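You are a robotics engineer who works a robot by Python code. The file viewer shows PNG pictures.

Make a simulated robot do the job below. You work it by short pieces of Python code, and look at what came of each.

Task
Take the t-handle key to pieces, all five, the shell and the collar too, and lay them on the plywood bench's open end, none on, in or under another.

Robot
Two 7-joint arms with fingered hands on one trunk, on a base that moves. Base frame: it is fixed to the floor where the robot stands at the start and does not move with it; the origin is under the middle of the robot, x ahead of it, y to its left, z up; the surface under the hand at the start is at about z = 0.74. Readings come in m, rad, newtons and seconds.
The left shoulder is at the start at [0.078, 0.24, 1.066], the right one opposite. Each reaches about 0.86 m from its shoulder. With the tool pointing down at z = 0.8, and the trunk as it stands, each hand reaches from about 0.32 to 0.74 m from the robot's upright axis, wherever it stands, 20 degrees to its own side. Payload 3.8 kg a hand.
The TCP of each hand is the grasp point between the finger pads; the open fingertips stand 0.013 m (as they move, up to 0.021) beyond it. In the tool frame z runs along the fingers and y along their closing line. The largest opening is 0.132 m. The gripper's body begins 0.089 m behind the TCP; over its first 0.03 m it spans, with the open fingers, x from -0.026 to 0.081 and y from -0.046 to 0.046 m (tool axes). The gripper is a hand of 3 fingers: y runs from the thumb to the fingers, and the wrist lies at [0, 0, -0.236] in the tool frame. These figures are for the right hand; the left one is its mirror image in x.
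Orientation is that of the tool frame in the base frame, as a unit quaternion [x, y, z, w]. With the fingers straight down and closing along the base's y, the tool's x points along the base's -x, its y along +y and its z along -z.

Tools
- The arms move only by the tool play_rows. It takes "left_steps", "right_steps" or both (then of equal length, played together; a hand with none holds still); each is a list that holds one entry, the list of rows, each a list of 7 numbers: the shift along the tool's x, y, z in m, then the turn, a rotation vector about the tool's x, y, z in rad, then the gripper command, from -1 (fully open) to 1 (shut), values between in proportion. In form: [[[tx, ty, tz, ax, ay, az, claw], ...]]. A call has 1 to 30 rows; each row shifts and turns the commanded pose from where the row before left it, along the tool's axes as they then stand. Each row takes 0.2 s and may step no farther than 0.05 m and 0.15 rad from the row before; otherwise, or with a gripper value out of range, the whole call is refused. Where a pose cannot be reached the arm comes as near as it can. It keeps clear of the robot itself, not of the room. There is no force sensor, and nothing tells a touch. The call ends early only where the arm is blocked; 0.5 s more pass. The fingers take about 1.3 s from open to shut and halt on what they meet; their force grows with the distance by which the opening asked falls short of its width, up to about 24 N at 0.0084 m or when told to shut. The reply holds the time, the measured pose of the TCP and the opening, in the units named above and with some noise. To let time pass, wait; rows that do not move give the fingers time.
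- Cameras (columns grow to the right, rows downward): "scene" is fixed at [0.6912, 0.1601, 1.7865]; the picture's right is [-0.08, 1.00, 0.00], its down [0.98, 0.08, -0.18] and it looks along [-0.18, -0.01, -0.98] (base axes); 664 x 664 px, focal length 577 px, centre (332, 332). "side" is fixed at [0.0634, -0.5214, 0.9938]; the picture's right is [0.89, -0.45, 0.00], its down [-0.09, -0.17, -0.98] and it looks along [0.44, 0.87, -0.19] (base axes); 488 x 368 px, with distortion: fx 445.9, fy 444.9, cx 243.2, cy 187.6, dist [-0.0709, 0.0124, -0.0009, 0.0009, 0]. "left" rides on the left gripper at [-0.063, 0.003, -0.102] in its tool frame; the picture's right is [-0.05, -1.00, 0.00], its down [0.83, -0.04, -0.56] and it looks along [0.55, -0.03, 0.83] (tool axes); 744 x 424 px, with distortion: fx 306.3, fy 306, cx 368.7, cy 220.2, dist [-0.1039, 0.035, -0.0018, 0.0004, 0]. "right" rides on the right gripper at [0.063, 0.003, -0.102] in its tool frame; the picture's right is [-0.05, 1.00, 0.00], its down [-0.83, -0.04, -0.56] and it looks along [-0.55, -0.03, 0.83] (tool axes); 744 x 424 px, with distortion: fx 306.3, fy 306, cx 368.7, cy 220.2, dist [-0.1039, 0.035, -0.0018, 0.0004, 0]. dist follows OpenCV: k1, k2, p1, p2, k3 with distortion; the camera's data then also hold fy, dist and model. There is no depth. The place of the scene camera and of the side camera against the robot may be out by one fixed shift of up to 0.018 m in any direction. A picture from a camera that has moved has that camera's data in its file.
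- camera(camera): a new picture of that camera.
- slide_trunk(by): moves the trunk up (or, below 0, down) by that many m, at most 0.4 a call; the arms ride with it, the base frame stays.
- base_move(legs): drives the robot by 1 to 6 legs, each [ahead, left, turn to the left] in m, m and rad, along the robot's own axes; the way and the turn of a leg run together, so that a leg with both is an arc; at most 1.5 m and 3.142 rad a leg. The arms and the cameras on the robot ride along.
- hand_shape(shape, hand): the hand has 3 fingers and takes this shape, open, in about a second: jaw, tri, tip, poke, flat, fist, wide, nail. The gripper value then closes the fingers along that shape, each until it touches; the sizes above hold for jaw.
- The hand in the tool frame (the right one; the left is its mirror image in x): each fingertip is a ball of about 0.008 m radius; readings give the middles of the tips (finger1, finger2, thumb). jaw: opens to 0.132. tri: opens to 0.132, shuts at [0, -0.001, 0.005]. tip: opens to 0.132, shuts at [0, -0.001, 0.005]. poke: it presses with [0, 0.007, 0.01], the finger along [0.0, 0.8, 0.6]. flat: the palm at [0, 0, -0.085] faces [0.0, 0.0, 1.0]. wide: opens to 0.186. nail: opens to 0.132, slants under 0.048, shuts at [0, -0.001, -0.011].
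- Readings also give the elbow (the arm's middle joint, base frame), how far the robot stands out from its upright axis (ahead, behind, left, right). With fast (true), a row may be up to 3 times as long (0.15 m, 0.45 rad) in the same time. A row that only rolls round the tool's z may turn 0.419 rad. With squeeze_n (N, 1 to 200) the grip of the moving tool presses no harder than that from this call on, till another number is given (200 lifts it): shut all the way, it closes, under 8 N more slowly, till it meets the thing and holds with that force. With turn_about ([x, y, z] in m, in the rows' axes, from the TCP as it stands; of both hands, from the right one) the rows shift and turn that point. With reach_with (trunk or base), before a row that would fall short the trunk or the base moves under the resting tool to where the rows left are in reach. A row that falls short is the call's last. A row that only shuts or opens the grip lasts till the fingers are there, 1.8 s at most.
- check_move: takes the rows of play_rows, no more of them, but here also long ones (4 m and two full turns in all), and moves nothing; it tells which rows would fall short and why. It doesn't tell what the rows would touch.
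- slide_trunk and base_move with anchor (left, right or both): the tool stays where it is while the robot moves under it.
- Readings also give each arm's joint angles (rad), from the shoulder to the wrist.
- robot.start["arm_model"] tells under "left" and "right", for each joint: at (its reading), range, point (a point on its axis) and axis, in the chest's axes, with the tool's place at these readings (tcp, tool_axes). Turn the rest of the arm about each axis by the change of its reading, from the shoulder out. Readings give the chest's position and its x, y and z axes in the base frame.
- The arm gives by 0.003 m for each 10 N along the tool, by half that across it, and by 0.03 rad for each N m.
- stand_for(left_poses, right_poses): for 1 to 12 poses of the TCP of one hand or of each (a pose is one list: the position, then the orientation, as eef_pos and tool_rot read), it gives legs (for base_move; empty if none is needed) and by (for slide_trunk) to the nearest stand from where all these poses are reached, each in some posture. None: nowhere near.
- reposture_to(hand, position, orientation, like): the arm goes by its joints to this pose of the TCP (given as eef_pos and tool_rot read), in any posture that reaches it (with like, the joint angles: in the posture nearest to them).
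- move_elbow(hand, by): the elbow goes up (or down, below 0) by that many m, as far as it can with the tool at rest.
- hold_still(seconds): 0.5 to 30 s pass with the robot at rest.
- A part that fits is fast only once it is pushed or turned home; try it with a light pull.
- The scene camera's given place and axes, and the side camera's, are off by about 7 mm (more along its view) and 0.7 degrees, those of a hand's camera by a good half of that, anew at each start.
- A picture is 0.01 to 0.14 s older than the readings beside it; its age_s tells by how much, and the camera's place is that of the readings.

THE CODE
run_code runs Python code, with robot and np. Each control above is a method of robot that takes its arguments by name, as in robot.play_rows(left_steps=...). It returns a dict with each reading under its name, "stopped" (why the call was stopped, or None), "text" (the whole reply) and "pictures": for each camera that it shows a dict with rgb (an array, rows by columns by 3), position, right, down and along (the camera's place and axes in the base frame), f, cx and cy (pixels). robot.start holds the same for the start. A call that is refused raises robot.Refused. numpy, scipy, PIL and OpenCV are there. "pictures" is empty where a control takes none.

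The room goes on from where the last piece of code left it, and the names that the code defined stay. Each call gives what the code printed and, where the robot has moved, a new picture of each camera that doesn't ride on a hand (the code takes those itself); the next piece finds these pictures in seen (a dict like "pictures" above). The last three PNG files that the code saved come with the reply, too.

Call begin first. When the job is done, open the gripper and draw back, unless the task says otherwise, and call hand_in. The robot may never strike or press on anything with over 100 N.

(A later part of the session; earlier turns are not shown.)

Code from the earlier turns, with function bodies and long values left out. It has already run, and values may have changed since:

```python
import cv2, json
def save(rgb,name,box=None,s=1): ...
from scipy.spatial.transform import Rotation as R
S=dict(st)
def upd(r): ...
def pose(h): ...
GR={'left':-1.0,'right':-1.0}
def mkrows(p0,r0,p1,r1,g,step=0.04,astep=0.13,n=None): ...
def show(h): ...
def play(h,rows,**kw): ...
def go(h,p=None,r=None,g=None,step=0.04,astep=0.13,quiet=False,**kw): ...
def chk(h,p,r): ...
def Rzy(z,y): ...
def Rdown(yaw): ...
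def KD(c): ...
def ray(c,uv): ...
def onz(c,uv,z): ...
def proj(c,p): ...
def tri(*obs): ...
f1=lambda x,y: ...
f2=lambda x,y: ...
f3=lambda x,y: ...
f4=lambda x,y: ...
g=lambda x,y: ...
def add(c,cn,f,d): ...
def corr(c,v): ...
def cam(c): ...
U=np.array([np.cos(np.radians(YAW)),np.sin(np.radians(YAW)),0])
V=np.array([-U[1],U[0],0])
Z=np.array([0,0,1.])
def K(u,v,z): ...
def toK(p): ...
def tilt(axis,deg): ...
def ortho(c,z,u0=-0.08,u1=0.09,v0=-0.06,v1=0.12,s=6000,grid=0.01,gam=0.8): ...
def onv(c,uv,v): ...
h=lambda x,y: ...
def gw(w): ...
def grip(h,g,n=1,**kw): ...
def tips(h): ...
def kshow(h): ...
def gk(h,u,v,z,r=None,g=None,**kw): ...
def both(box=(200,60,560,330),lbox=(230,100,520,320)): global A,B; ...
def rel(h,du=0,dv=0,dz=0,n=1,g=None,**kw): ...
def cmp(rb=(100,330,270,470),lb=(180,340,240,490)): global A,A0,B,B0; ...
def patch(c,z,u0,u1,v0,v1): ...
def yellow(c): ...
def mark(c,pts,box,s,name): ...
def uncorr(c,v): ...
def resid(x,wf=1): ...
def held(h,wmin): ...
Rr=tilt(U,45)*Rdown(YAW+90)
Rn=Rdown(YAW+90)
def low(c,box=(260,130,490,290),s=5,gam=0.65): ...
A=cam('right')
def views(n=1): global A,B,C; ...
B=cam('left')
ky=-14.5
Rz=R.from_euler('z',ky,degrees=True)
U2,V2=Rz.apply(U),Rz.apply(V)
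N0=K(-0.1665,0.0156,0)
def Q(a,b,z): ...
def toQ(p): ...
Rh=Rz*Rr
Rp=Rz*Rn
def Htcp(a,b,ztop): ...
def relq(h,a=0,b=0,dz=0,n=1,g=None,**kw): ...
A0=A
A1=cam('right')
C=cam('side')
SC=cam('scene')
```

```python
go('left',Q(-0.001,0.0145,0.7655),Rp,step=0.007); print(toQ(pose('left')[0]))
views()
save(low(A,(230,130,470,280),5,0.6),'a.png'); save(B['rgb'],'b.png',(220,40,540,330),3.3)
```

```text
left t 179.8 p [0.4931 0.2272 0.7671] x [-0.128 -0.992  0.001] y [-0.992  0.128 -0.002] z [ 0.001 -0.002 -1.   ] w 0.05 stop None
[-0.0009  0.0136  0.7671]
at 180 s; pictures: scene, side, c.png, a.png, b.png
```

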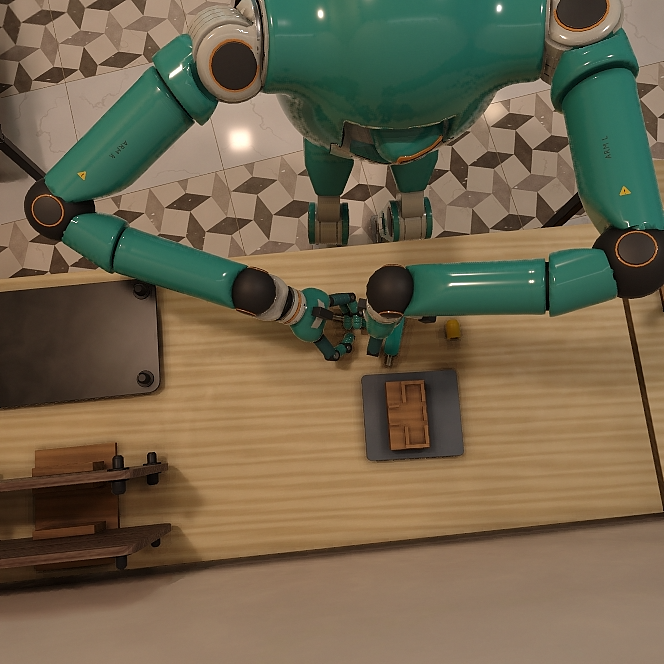

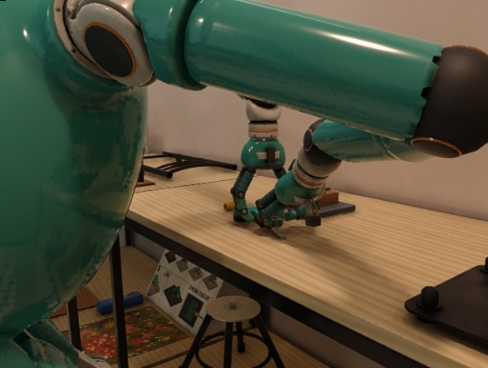

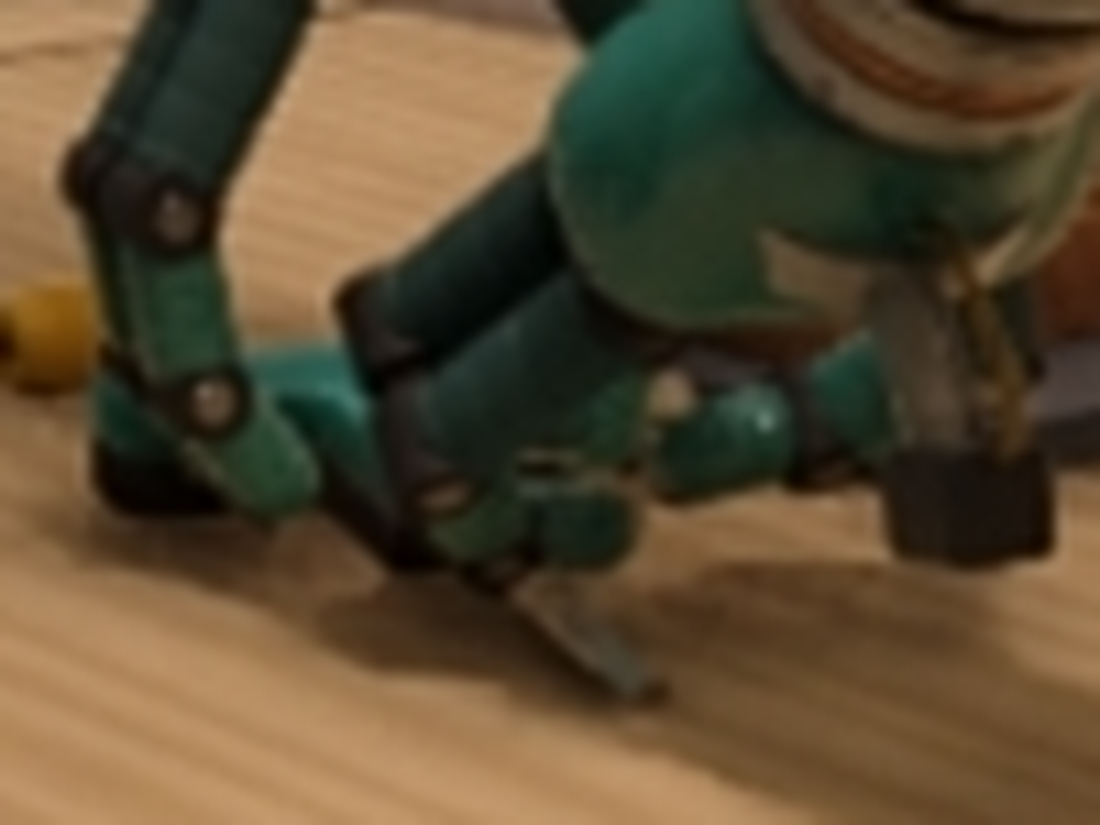

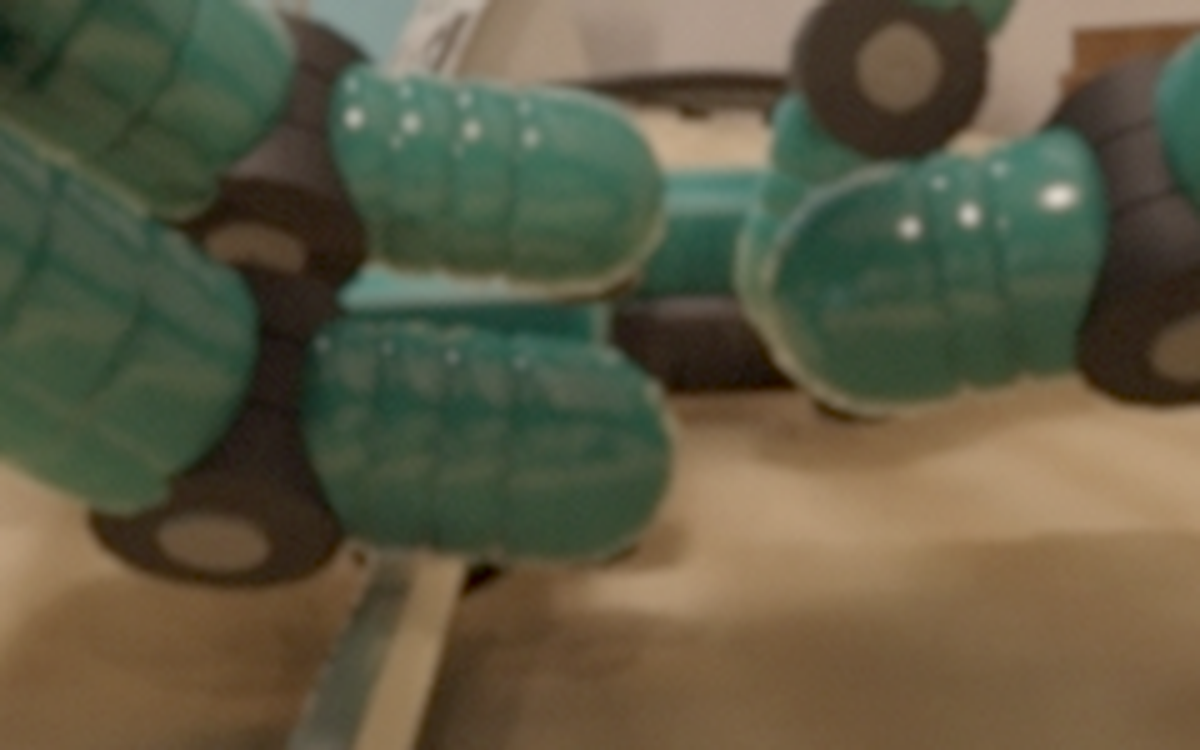

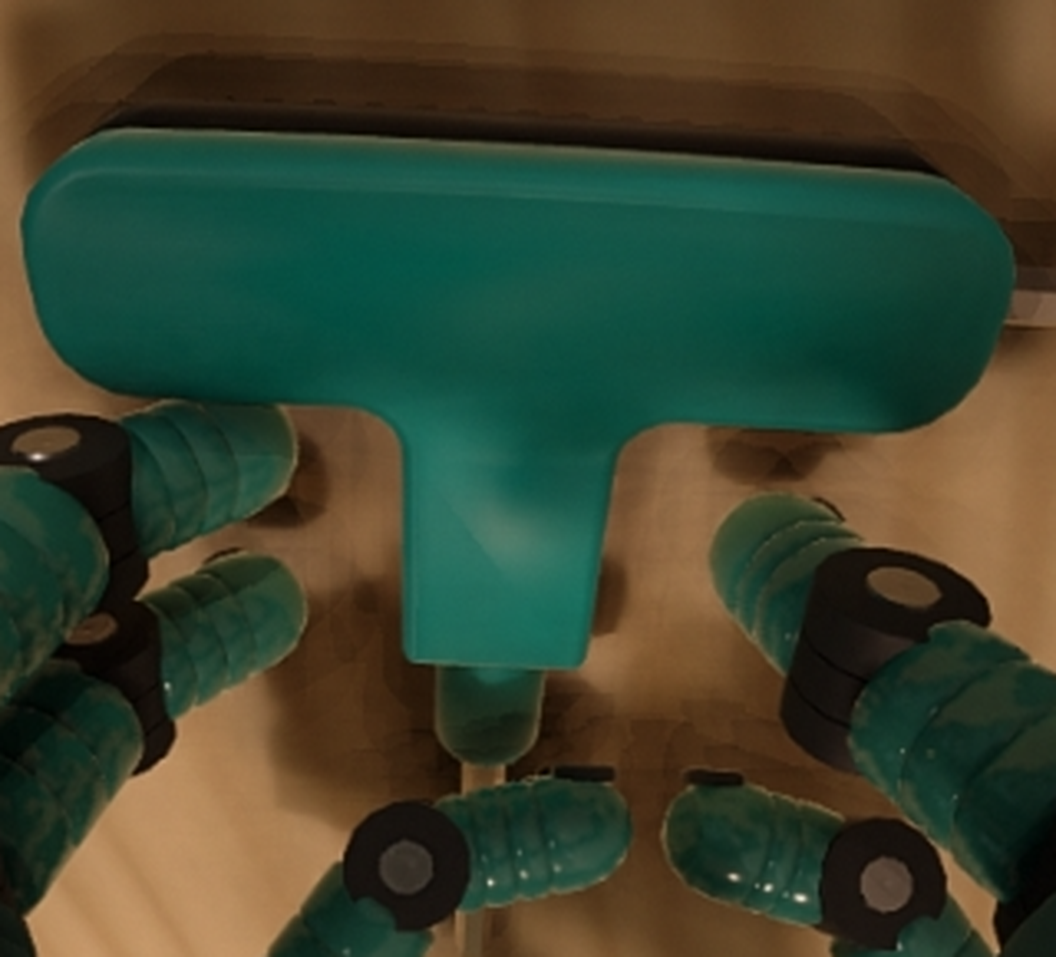

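```python
relq('left',b=-0.0005,dz=-0.0024,n=2)
grip('left',1.0,squeeze_n=22); B0=cam('left'); A0=cam('right')
relq('right',dz=-0.003,n=3)
relq('left',dz=0.004,n=4); print(toQ(pose('right')[0]))
def v2():
    global A,B,C,A0,B0
    A=cam('right'); B=cam('left'); C=cam('side')
    save(np.vstack([low(x,(250,150,470,260),5,0.6) for x in (A0,A)]),'a.png')
    save(np.hstack([x['rgb'][60:330,280:470] for x in (B0,B)]),'b.png',None,3.6)
    save(C['rgb'],'c.png',(225,185,305,245),12)
    A0,B0=A,B
v2()
```

```text
left Q [-0.0019  0.0137  0.7632] w 0.05 tips [[-0.0116, 0.0326, 0.0052], [0.0118, 0.0326, 0.0051], [-0.0002, -0.0345, 0.0045]] 
left w 0.0199 tips [[-0.0121, 0.0184, 0.0058], [0.0117, 0.0182, 0.0053], [-0.0002, -0.0172, 0.0038]]
right Q [ 0.021  -0.0216  0.7574] w 0.007 tips [[0.0117, 0.0109, -0.0112], [-0.0112, 0.011, -0.0108], [0.0001, -0.0123, -0.0123]] 
left Q [0.0002 0.0129 0.7638] w 0.0201 tips [[-0.0121, 0.0184, 0.0058], [0.0117, 0.0182, 0.0053], [-0.0002, -0.0172, 0.0038]] 
[ 0.0209 -0.0211  0.7572]
at 185 s; pictures: scene, side, a.png, b.png, c.png
```

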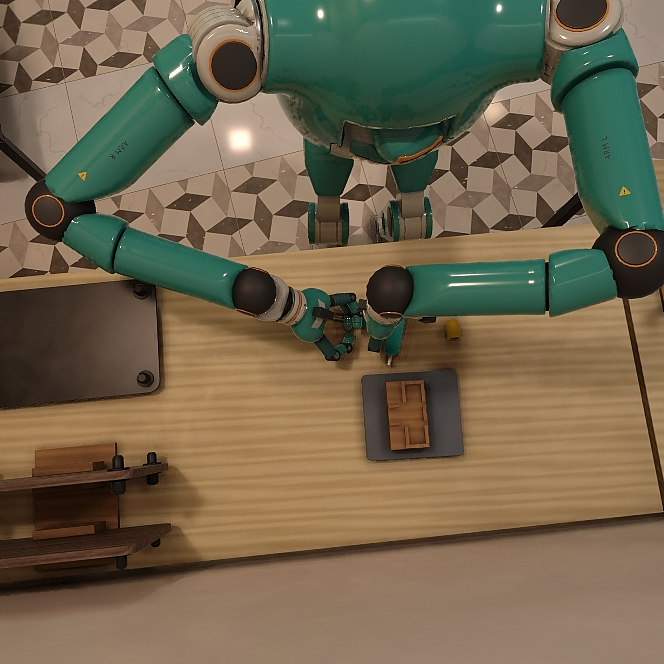

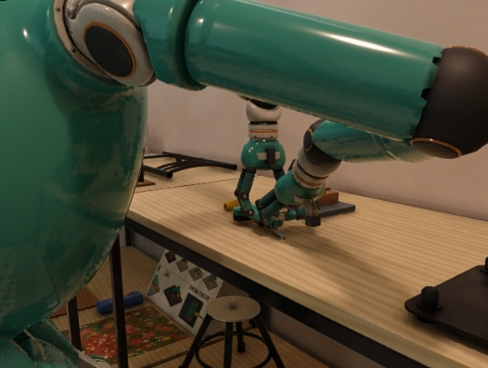

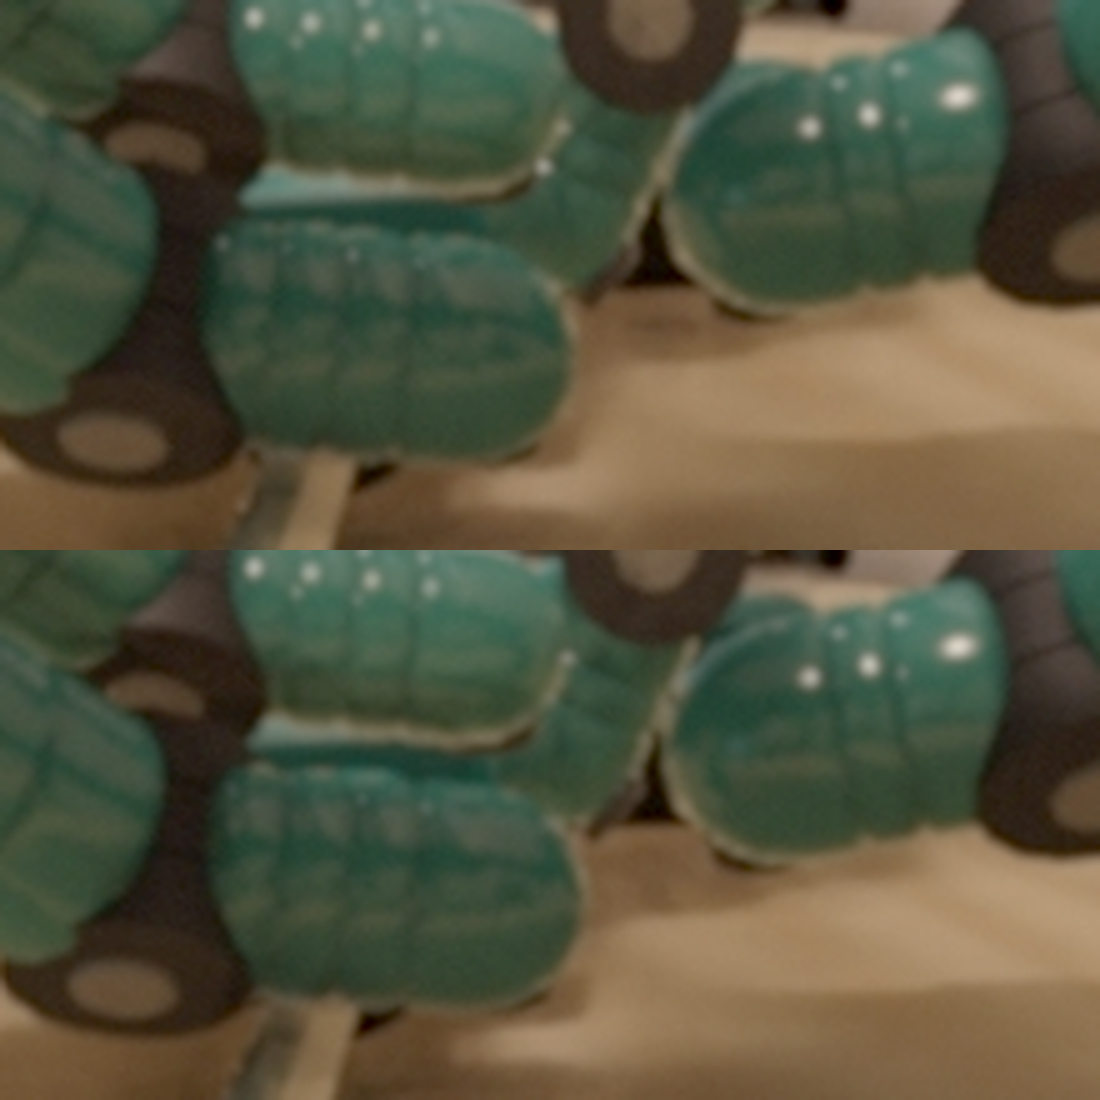

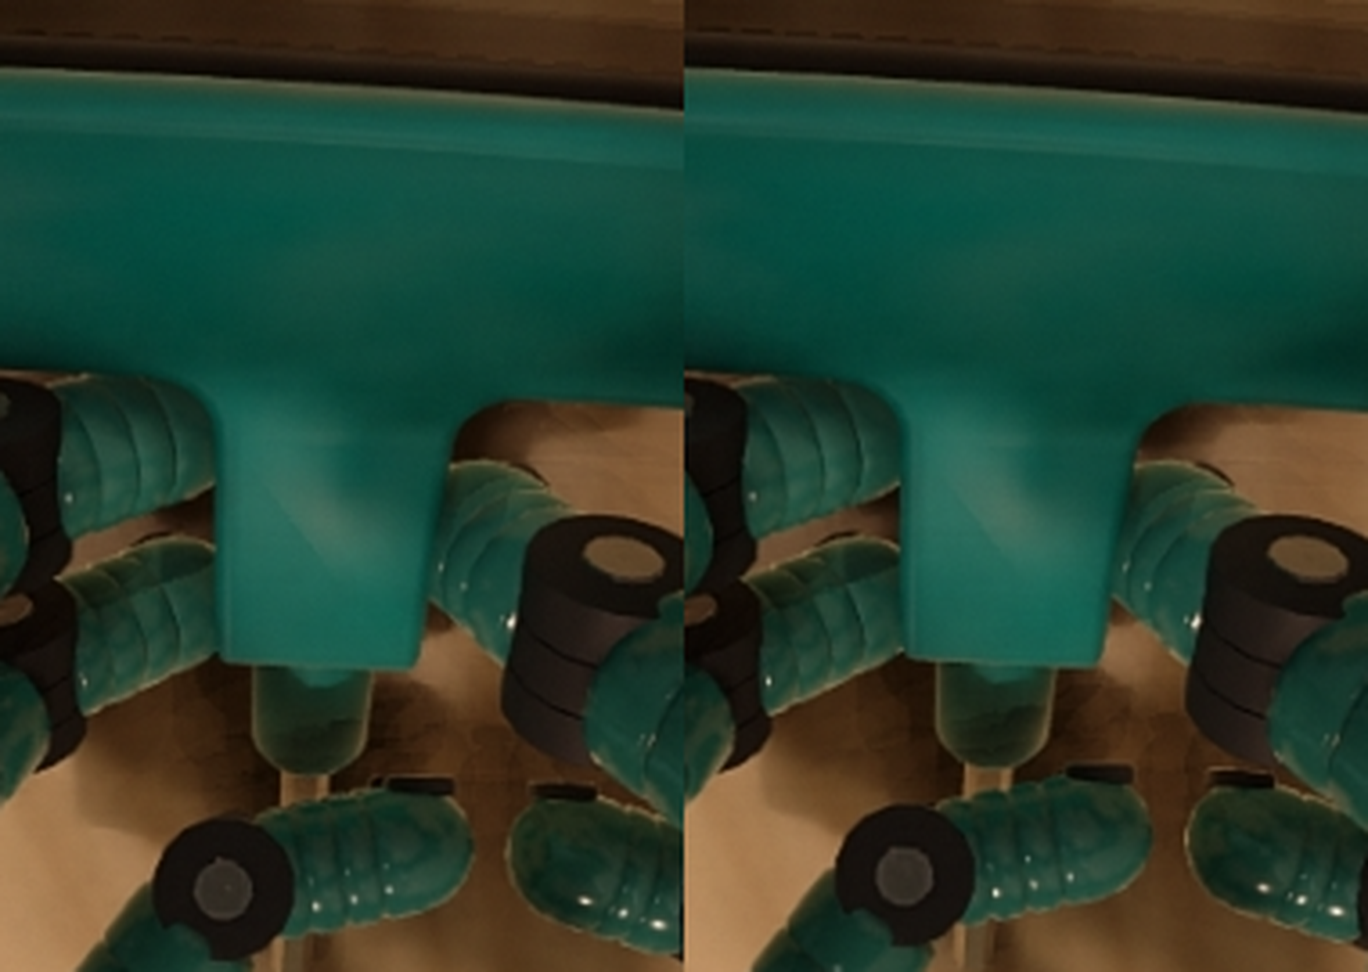

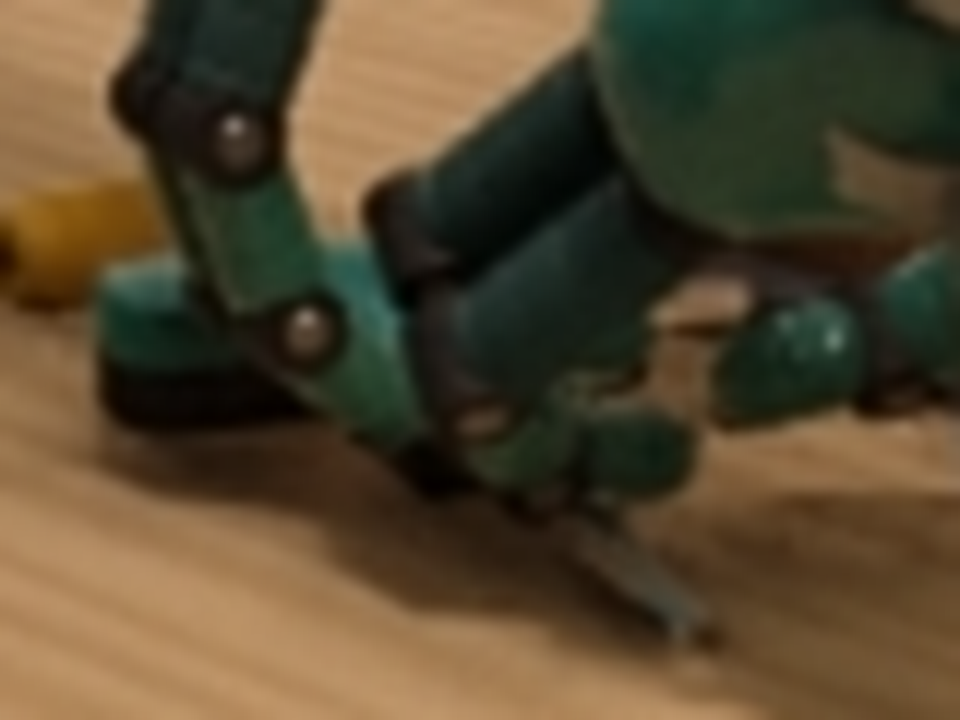

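```python
relq('right',dz=-0.002,n=2)
relq('left',dz=0.003,n=3); print(toQ(pose('right')[0]))
v2()
```

```text
right Q [ 0.022  -0.0215  0.7563] w 0.0064 tips [[0.0121, 0.0102, -0.0113], [-0.0112, 0.011, -0.0108], [0.0001, -0.0123, -0.0123]] 
left Q [-0.0024  0.0127  0.7709] w 0.0202 tips [[-0.0121, 0.0184, 0.0058], [0.0117, 0.0182, 0.0053], [-0.0002, -0.0172, 0.0038]] 
[ 0.0217 -0.0216  0.7562]
at 189 s; pictures: scene, side, a.png, b.png, c.png
```

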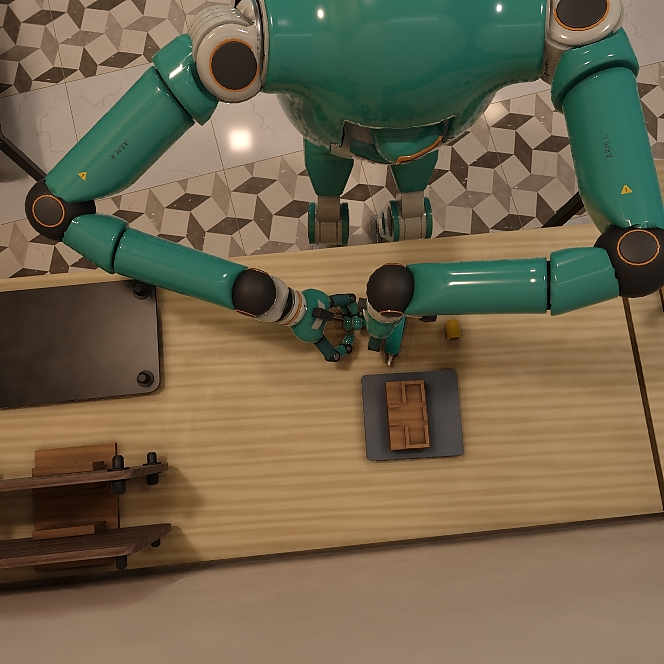

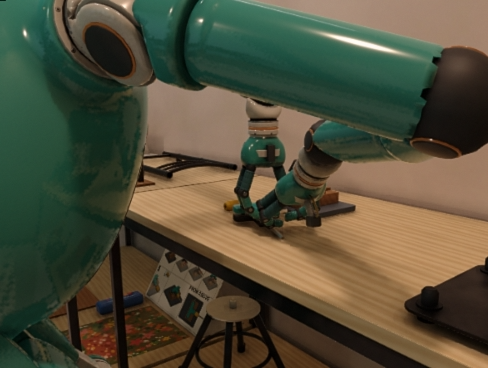

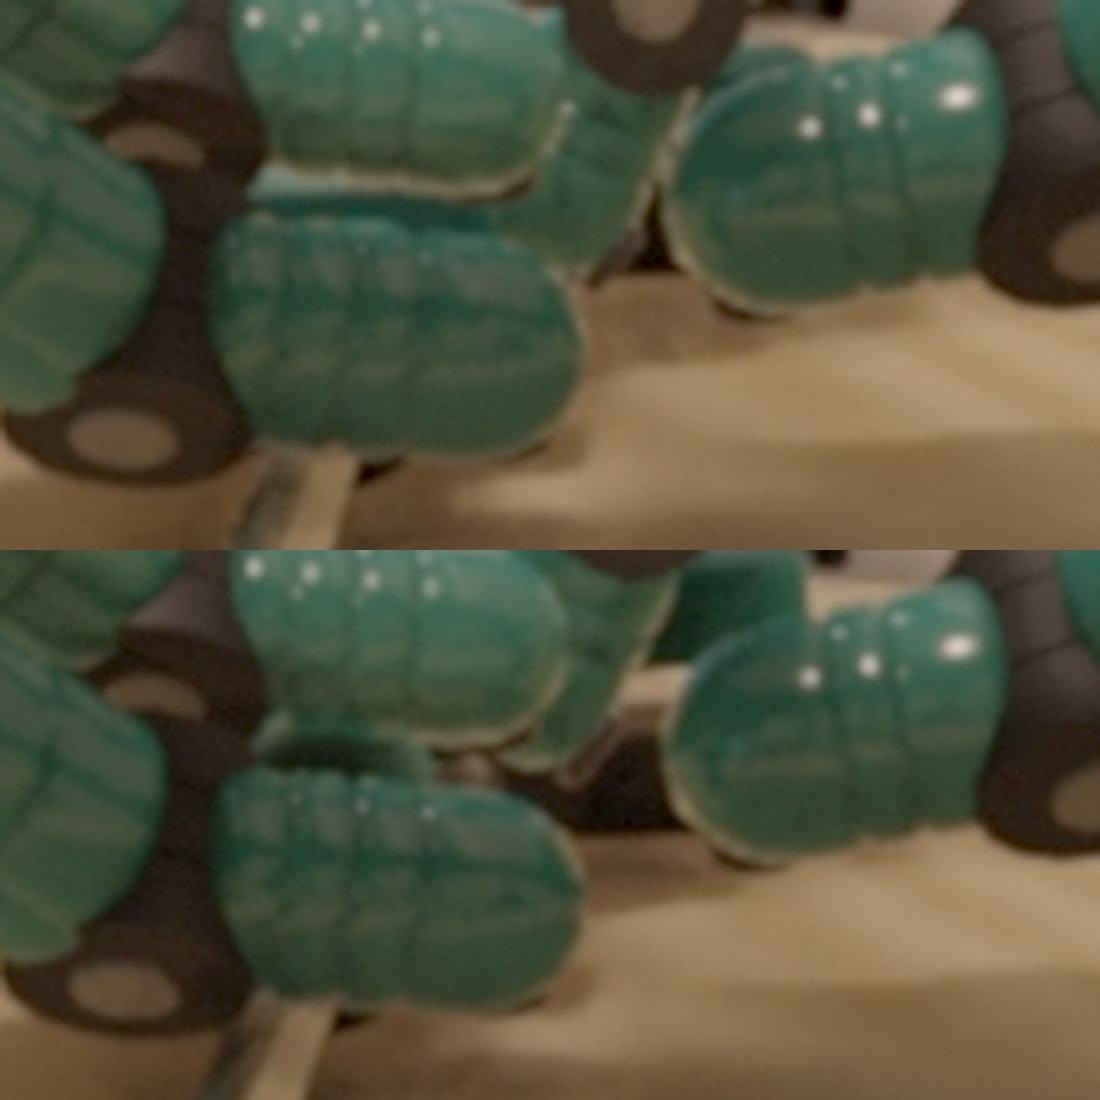

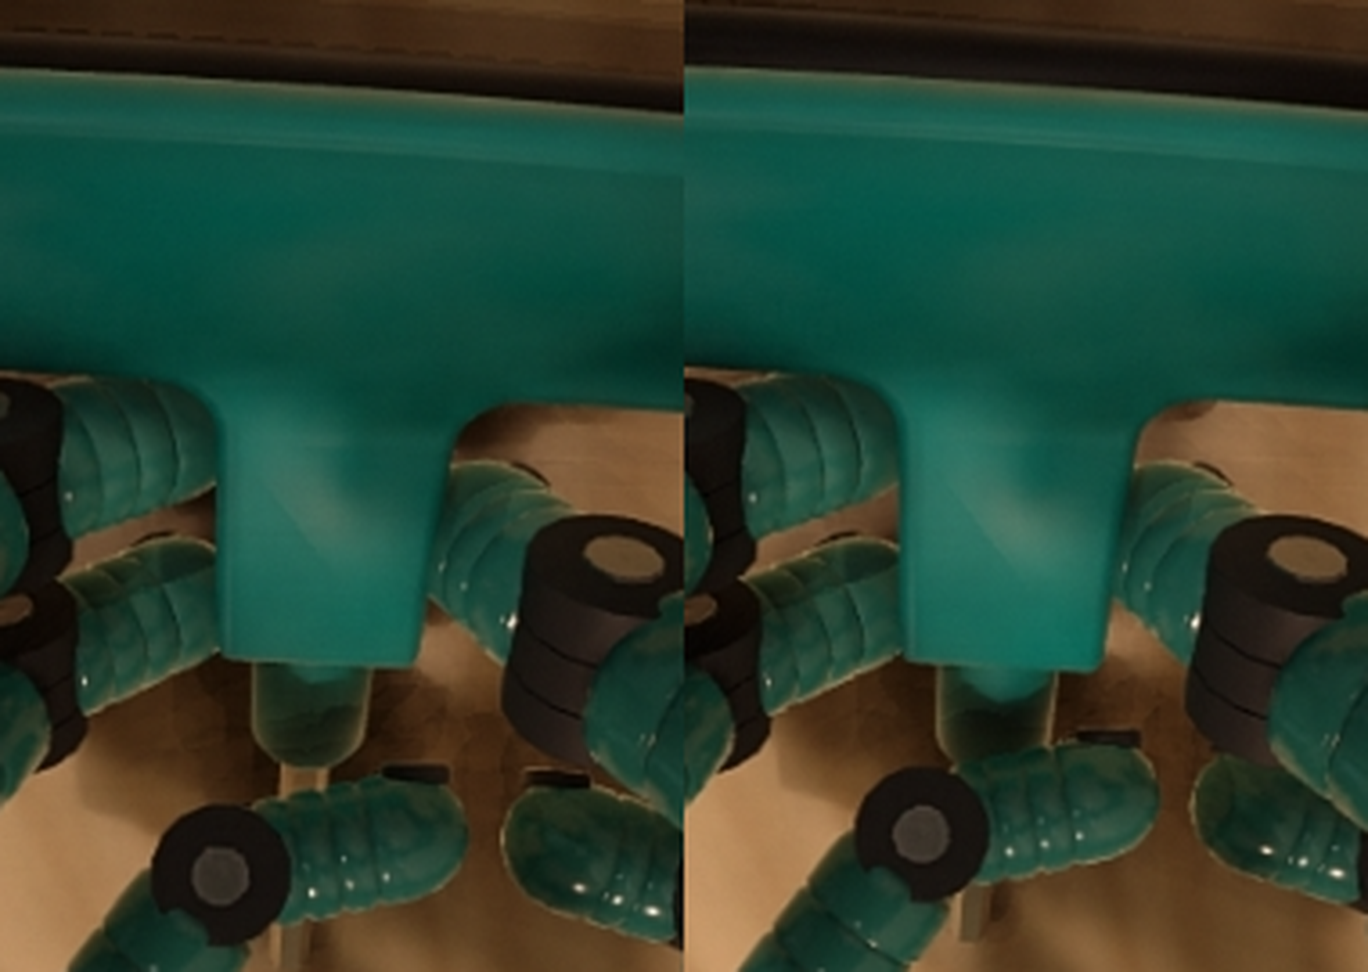

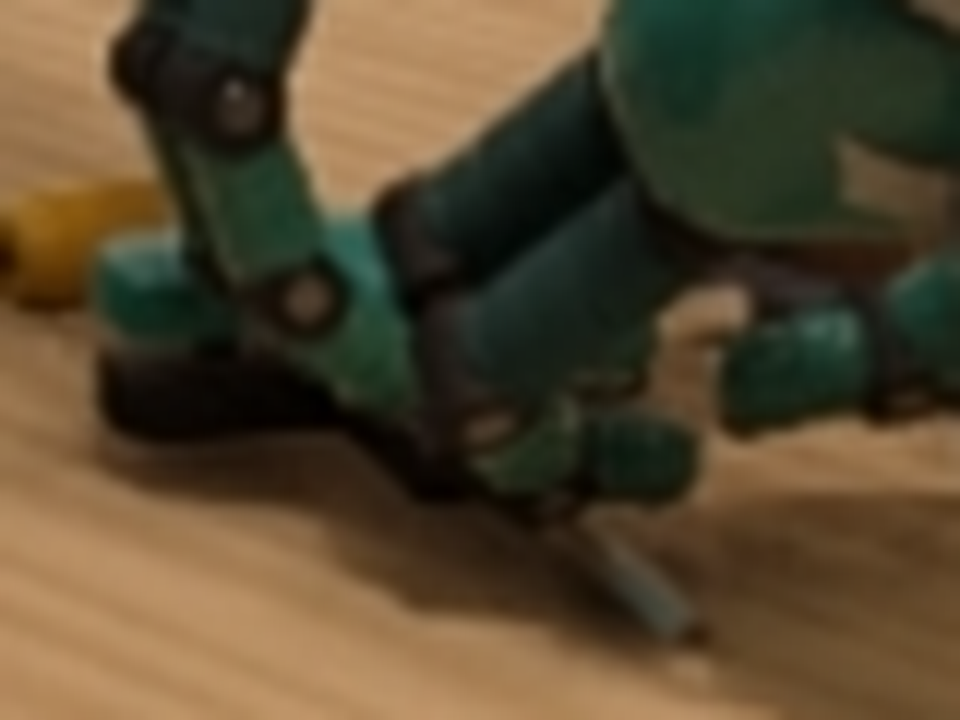

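```python
relq('right',dz=0.007,n=5)
relq('right',dz=0.008,n=6)
relq('right',dz=0.012,b=-0.025,n=4)
grip('left',1.0,squeeze_n=10)
relq('left',dz=0.012,n=4)
A=cam('right'); B=cam('left'); C=cam('side')
save(low(A,(230,130,470,300),5,0.6),'a.png'); save(B['rgb'],'b.png',(220,20,540,330),3.3); save(C['rgb'],'c.png',(225,185,305,245),12)
```

```text
right Q [ 0.0209 -0.0208  0.7565] w 0.0064 tips [[0.012, 0.0128, -0.01], [-0.0112, 0.011, -0.0108], [0.0001, -0.0123, -0.0123]] 
right Q [ 0.0212 -0.0213  0.7646] w 0.007 tips [[0.0123, 0.0113, -0.0106], [-0.0112, 0.011, -0.0108], [0.0001, -0.0123, -0.0123]] 
right Q [ 0.0221 -0.0469  0.7775] w 0.0071 tips [[0.0123, 0.0113, -0.0106], [-0.0112, 0.011, -0.0108], [0.0001, -0.0123, -0.0123]] 
left w 0.0195 tips [[-0.0121, 0.0184, 0.0058], [0.0117, 0.0182, 0.0053], [0.0001, -0.018, 0.0052]]
left Q [-0.001   0.0139  0.7812] w 0.0197 tips [[-0.0121, 0.0178, 0.0045], [0.0117, 0.0182, 0.0053], [0.0001, -0.018, 0.0052]]
at 196 s; pictures: scene, side, a.png, b.png, c.png
```

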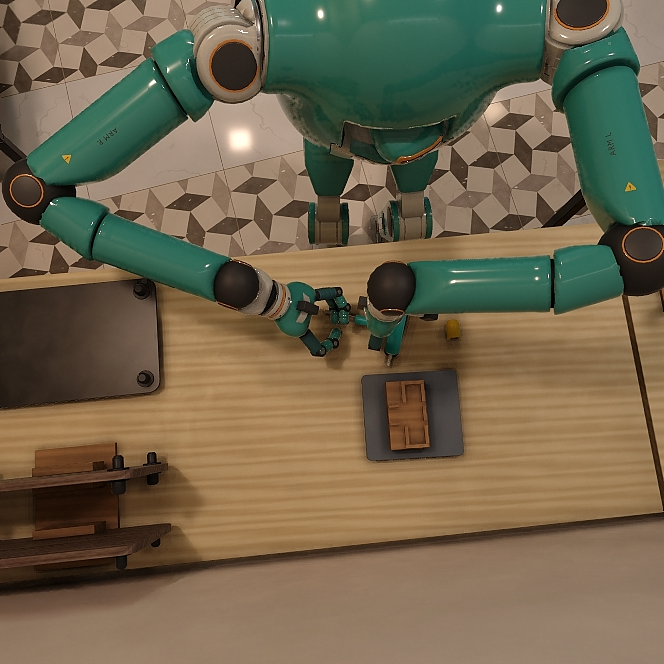

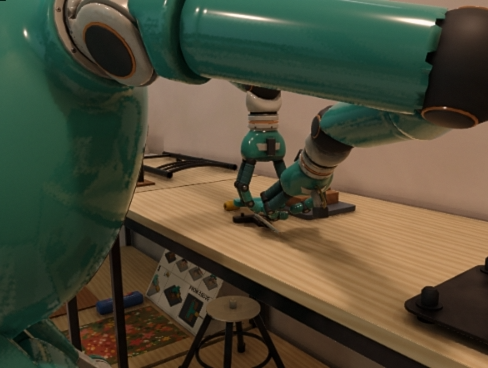

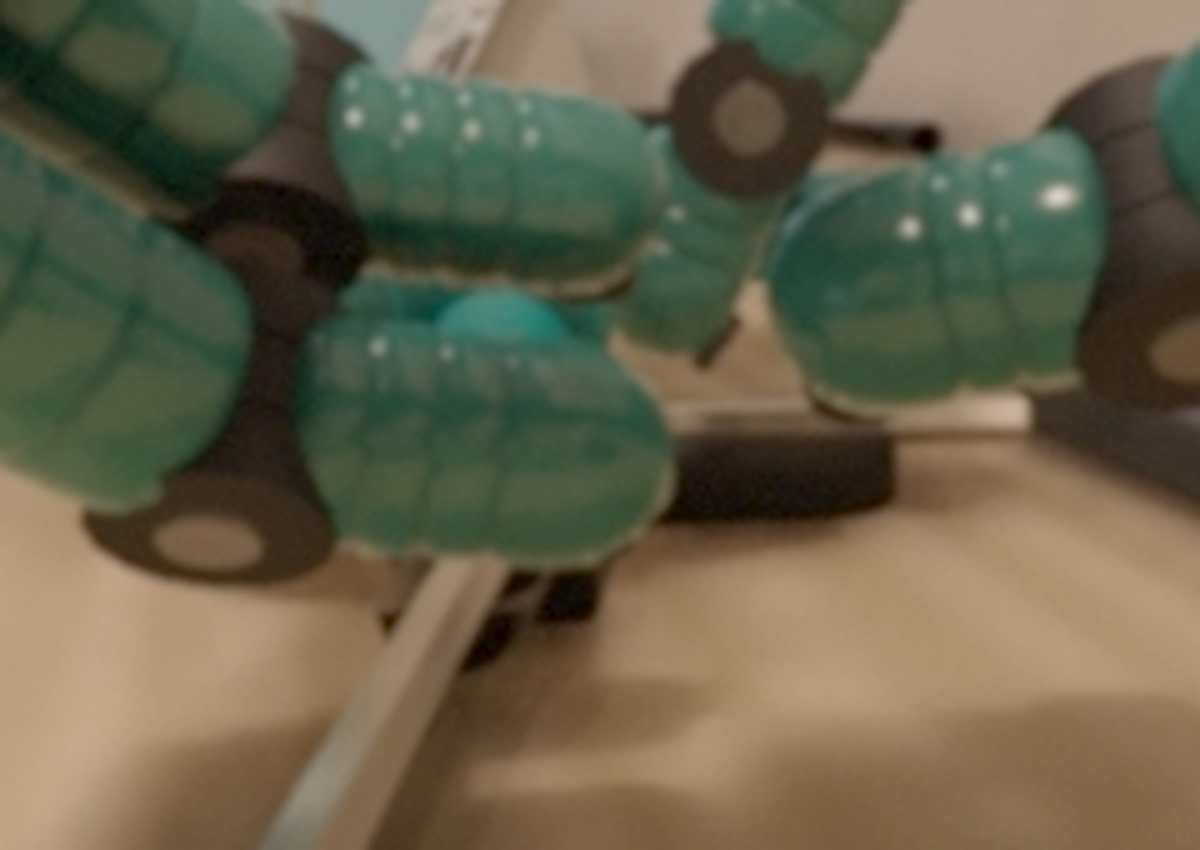

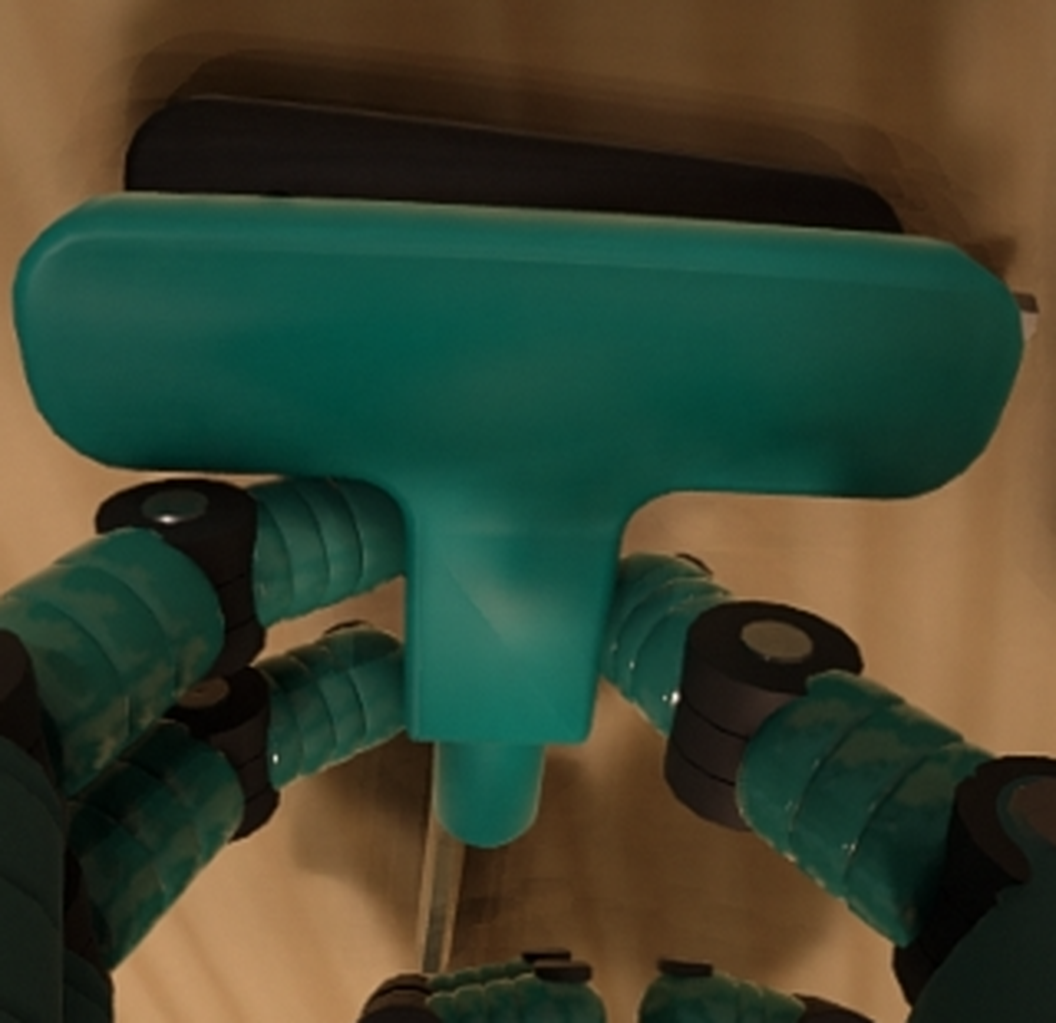

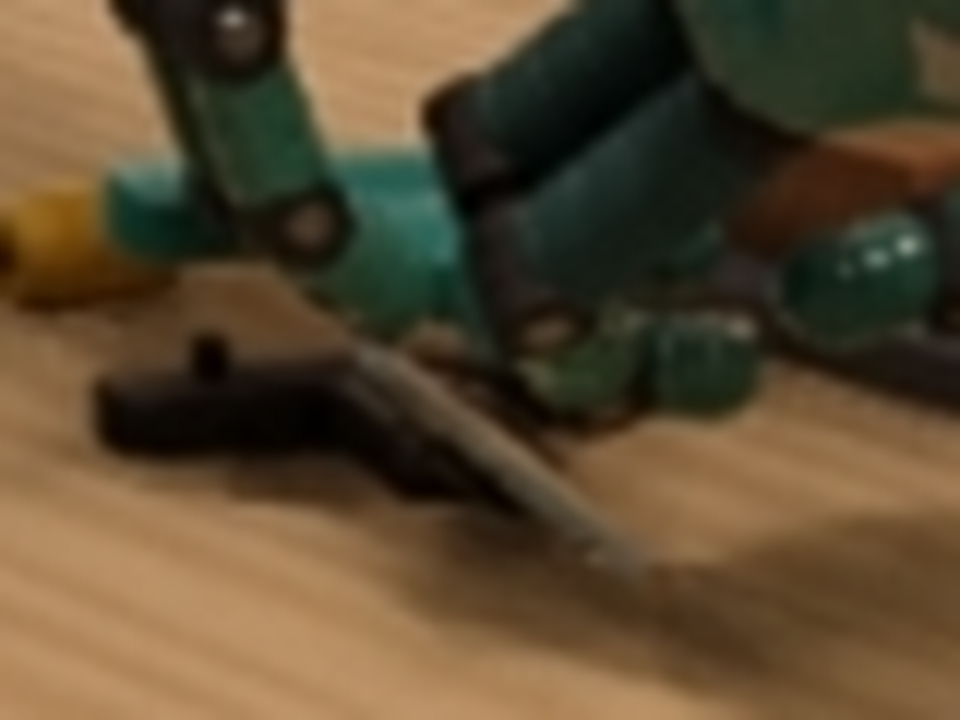

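```python
relq('left',dz=0.03,b=0.01,n=4)
relq('right',dz=0.02,b=-0.03,n=3)
upd(robot.hand_shape(shape='jaw',hand='right')); GR['right']=-1
relq('left',dz=0.09,b=-0.02,n=6); held('left',0.015)
A=cam('right'); B=cam('left')
save(low(A,(220,0,520,320),3.6,0.55),'a.png')
```

```text
left Q [0.0012 0.0227 0.8128] w 0.0197 tips [[-0.0121, 0.0178, 0.0045], [0.0122, 0.0181, 0.0043], [0.0001, -0.018, 0.0052]] 
right Q [ 0.0204 -0.0762  0.7975] w 0.0071 tips [[0.0123, 0.0113, -0.0106], [-0.0112, 0.011, -0.0108], [0.0001, -0.0123, -0.0123]] 
left Q [-0.0012  0.0021  0.9019] w 0.0196 tips [[-0.0123, 0.0176, 0.0051], [0.0121, 0.0184, 0.0044], [0.0001, -0.018, 0.0052]]
at 201 s; pictures: scene, side, a.png
```

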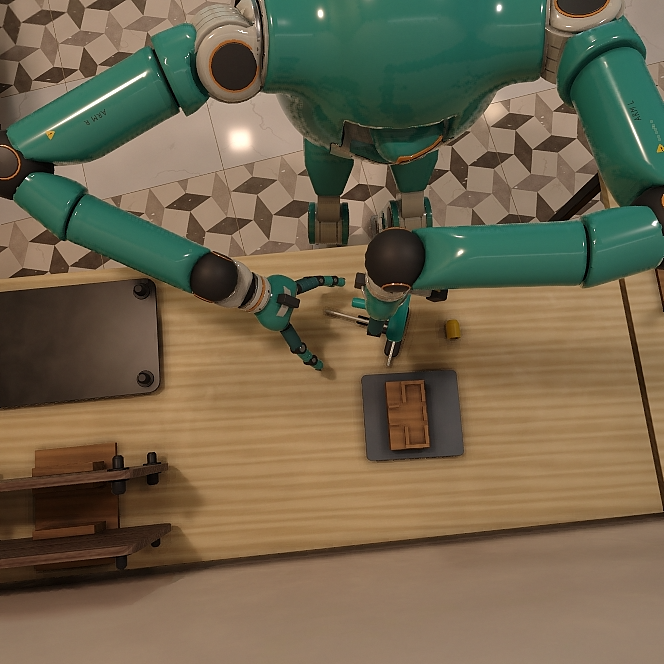

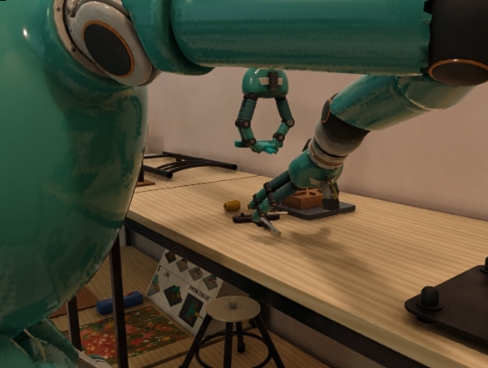

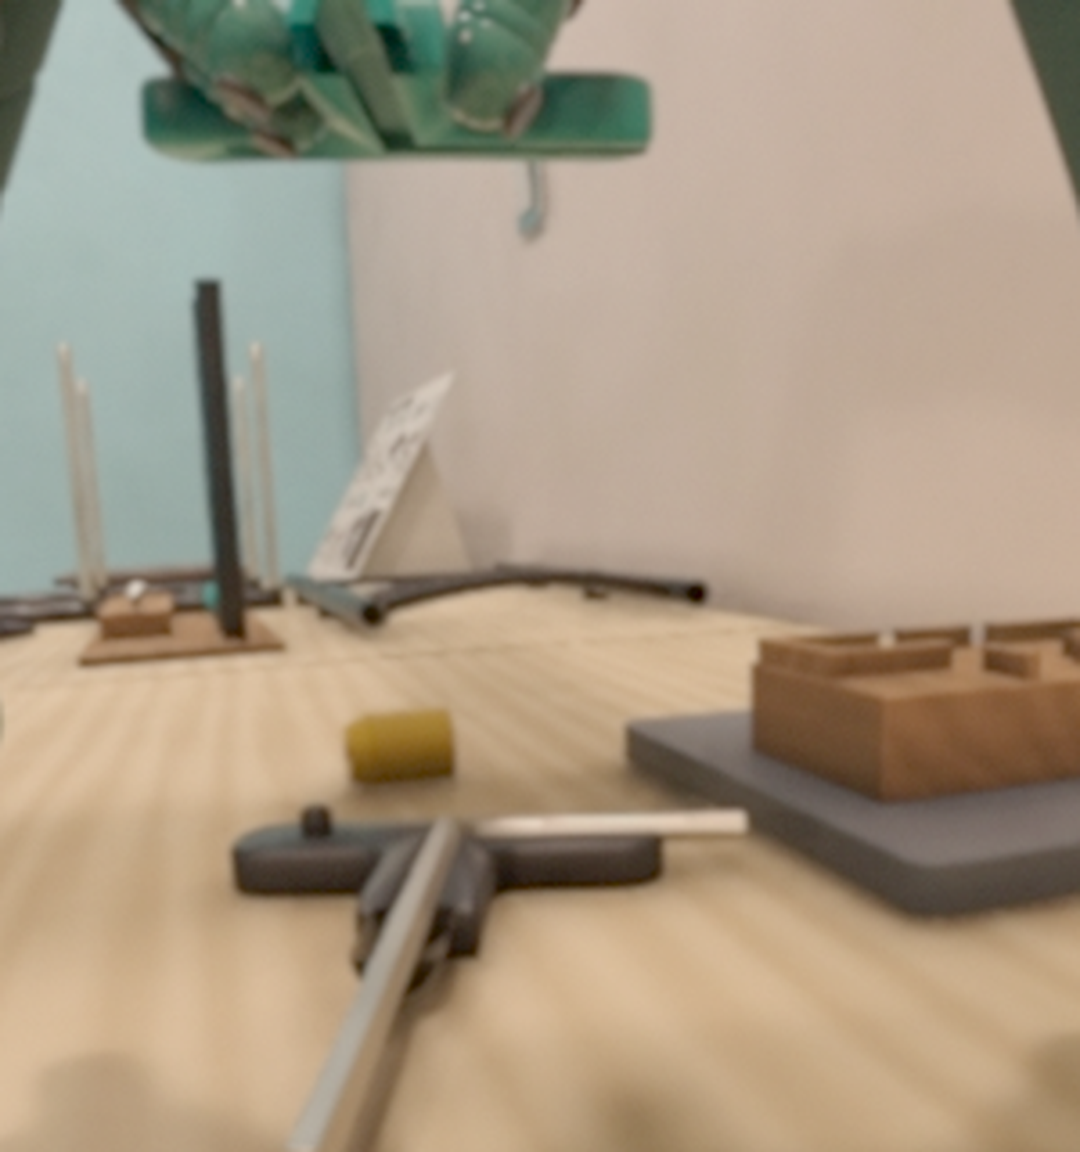

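```python
Rs=tilt(U,-4)*Rn
gk('left',-0.10,0.20,0.85,Rs,step=0.025); held('left',0.015)
gk('left',-0.03,0.255,0.79,Rs,step=0.02); held('left',0.015)
gk('left',-0.03,0.255,0.760,Rs,step=0.008)
B=cam('left'); C=cam('side'); save(B['rgb'],'b.png',None,1.6); save(C['rgb'],'c.png',(215,150,305,210),12)
```

```text
left t 203.1 K [-0.0993  0.2004  0.8502] z [-0.002 -0.068 -0.998] y [-1.     0.     0.002] w 0.0195 
left t 204.8 K [-0.03    0.2552  0.7893] z [ 0.001 -0.071 -0.997] y [-1.     0.003 -0.001] w 0.0195 
left t 205.8 K [-0.0285  0.2558  0.7603] z [ 0.001 -0.068 -0.998] y [-1.     0.003 -0.001] w 0.02
at 206 s; pictures: scene, side, b.png, c.png
```

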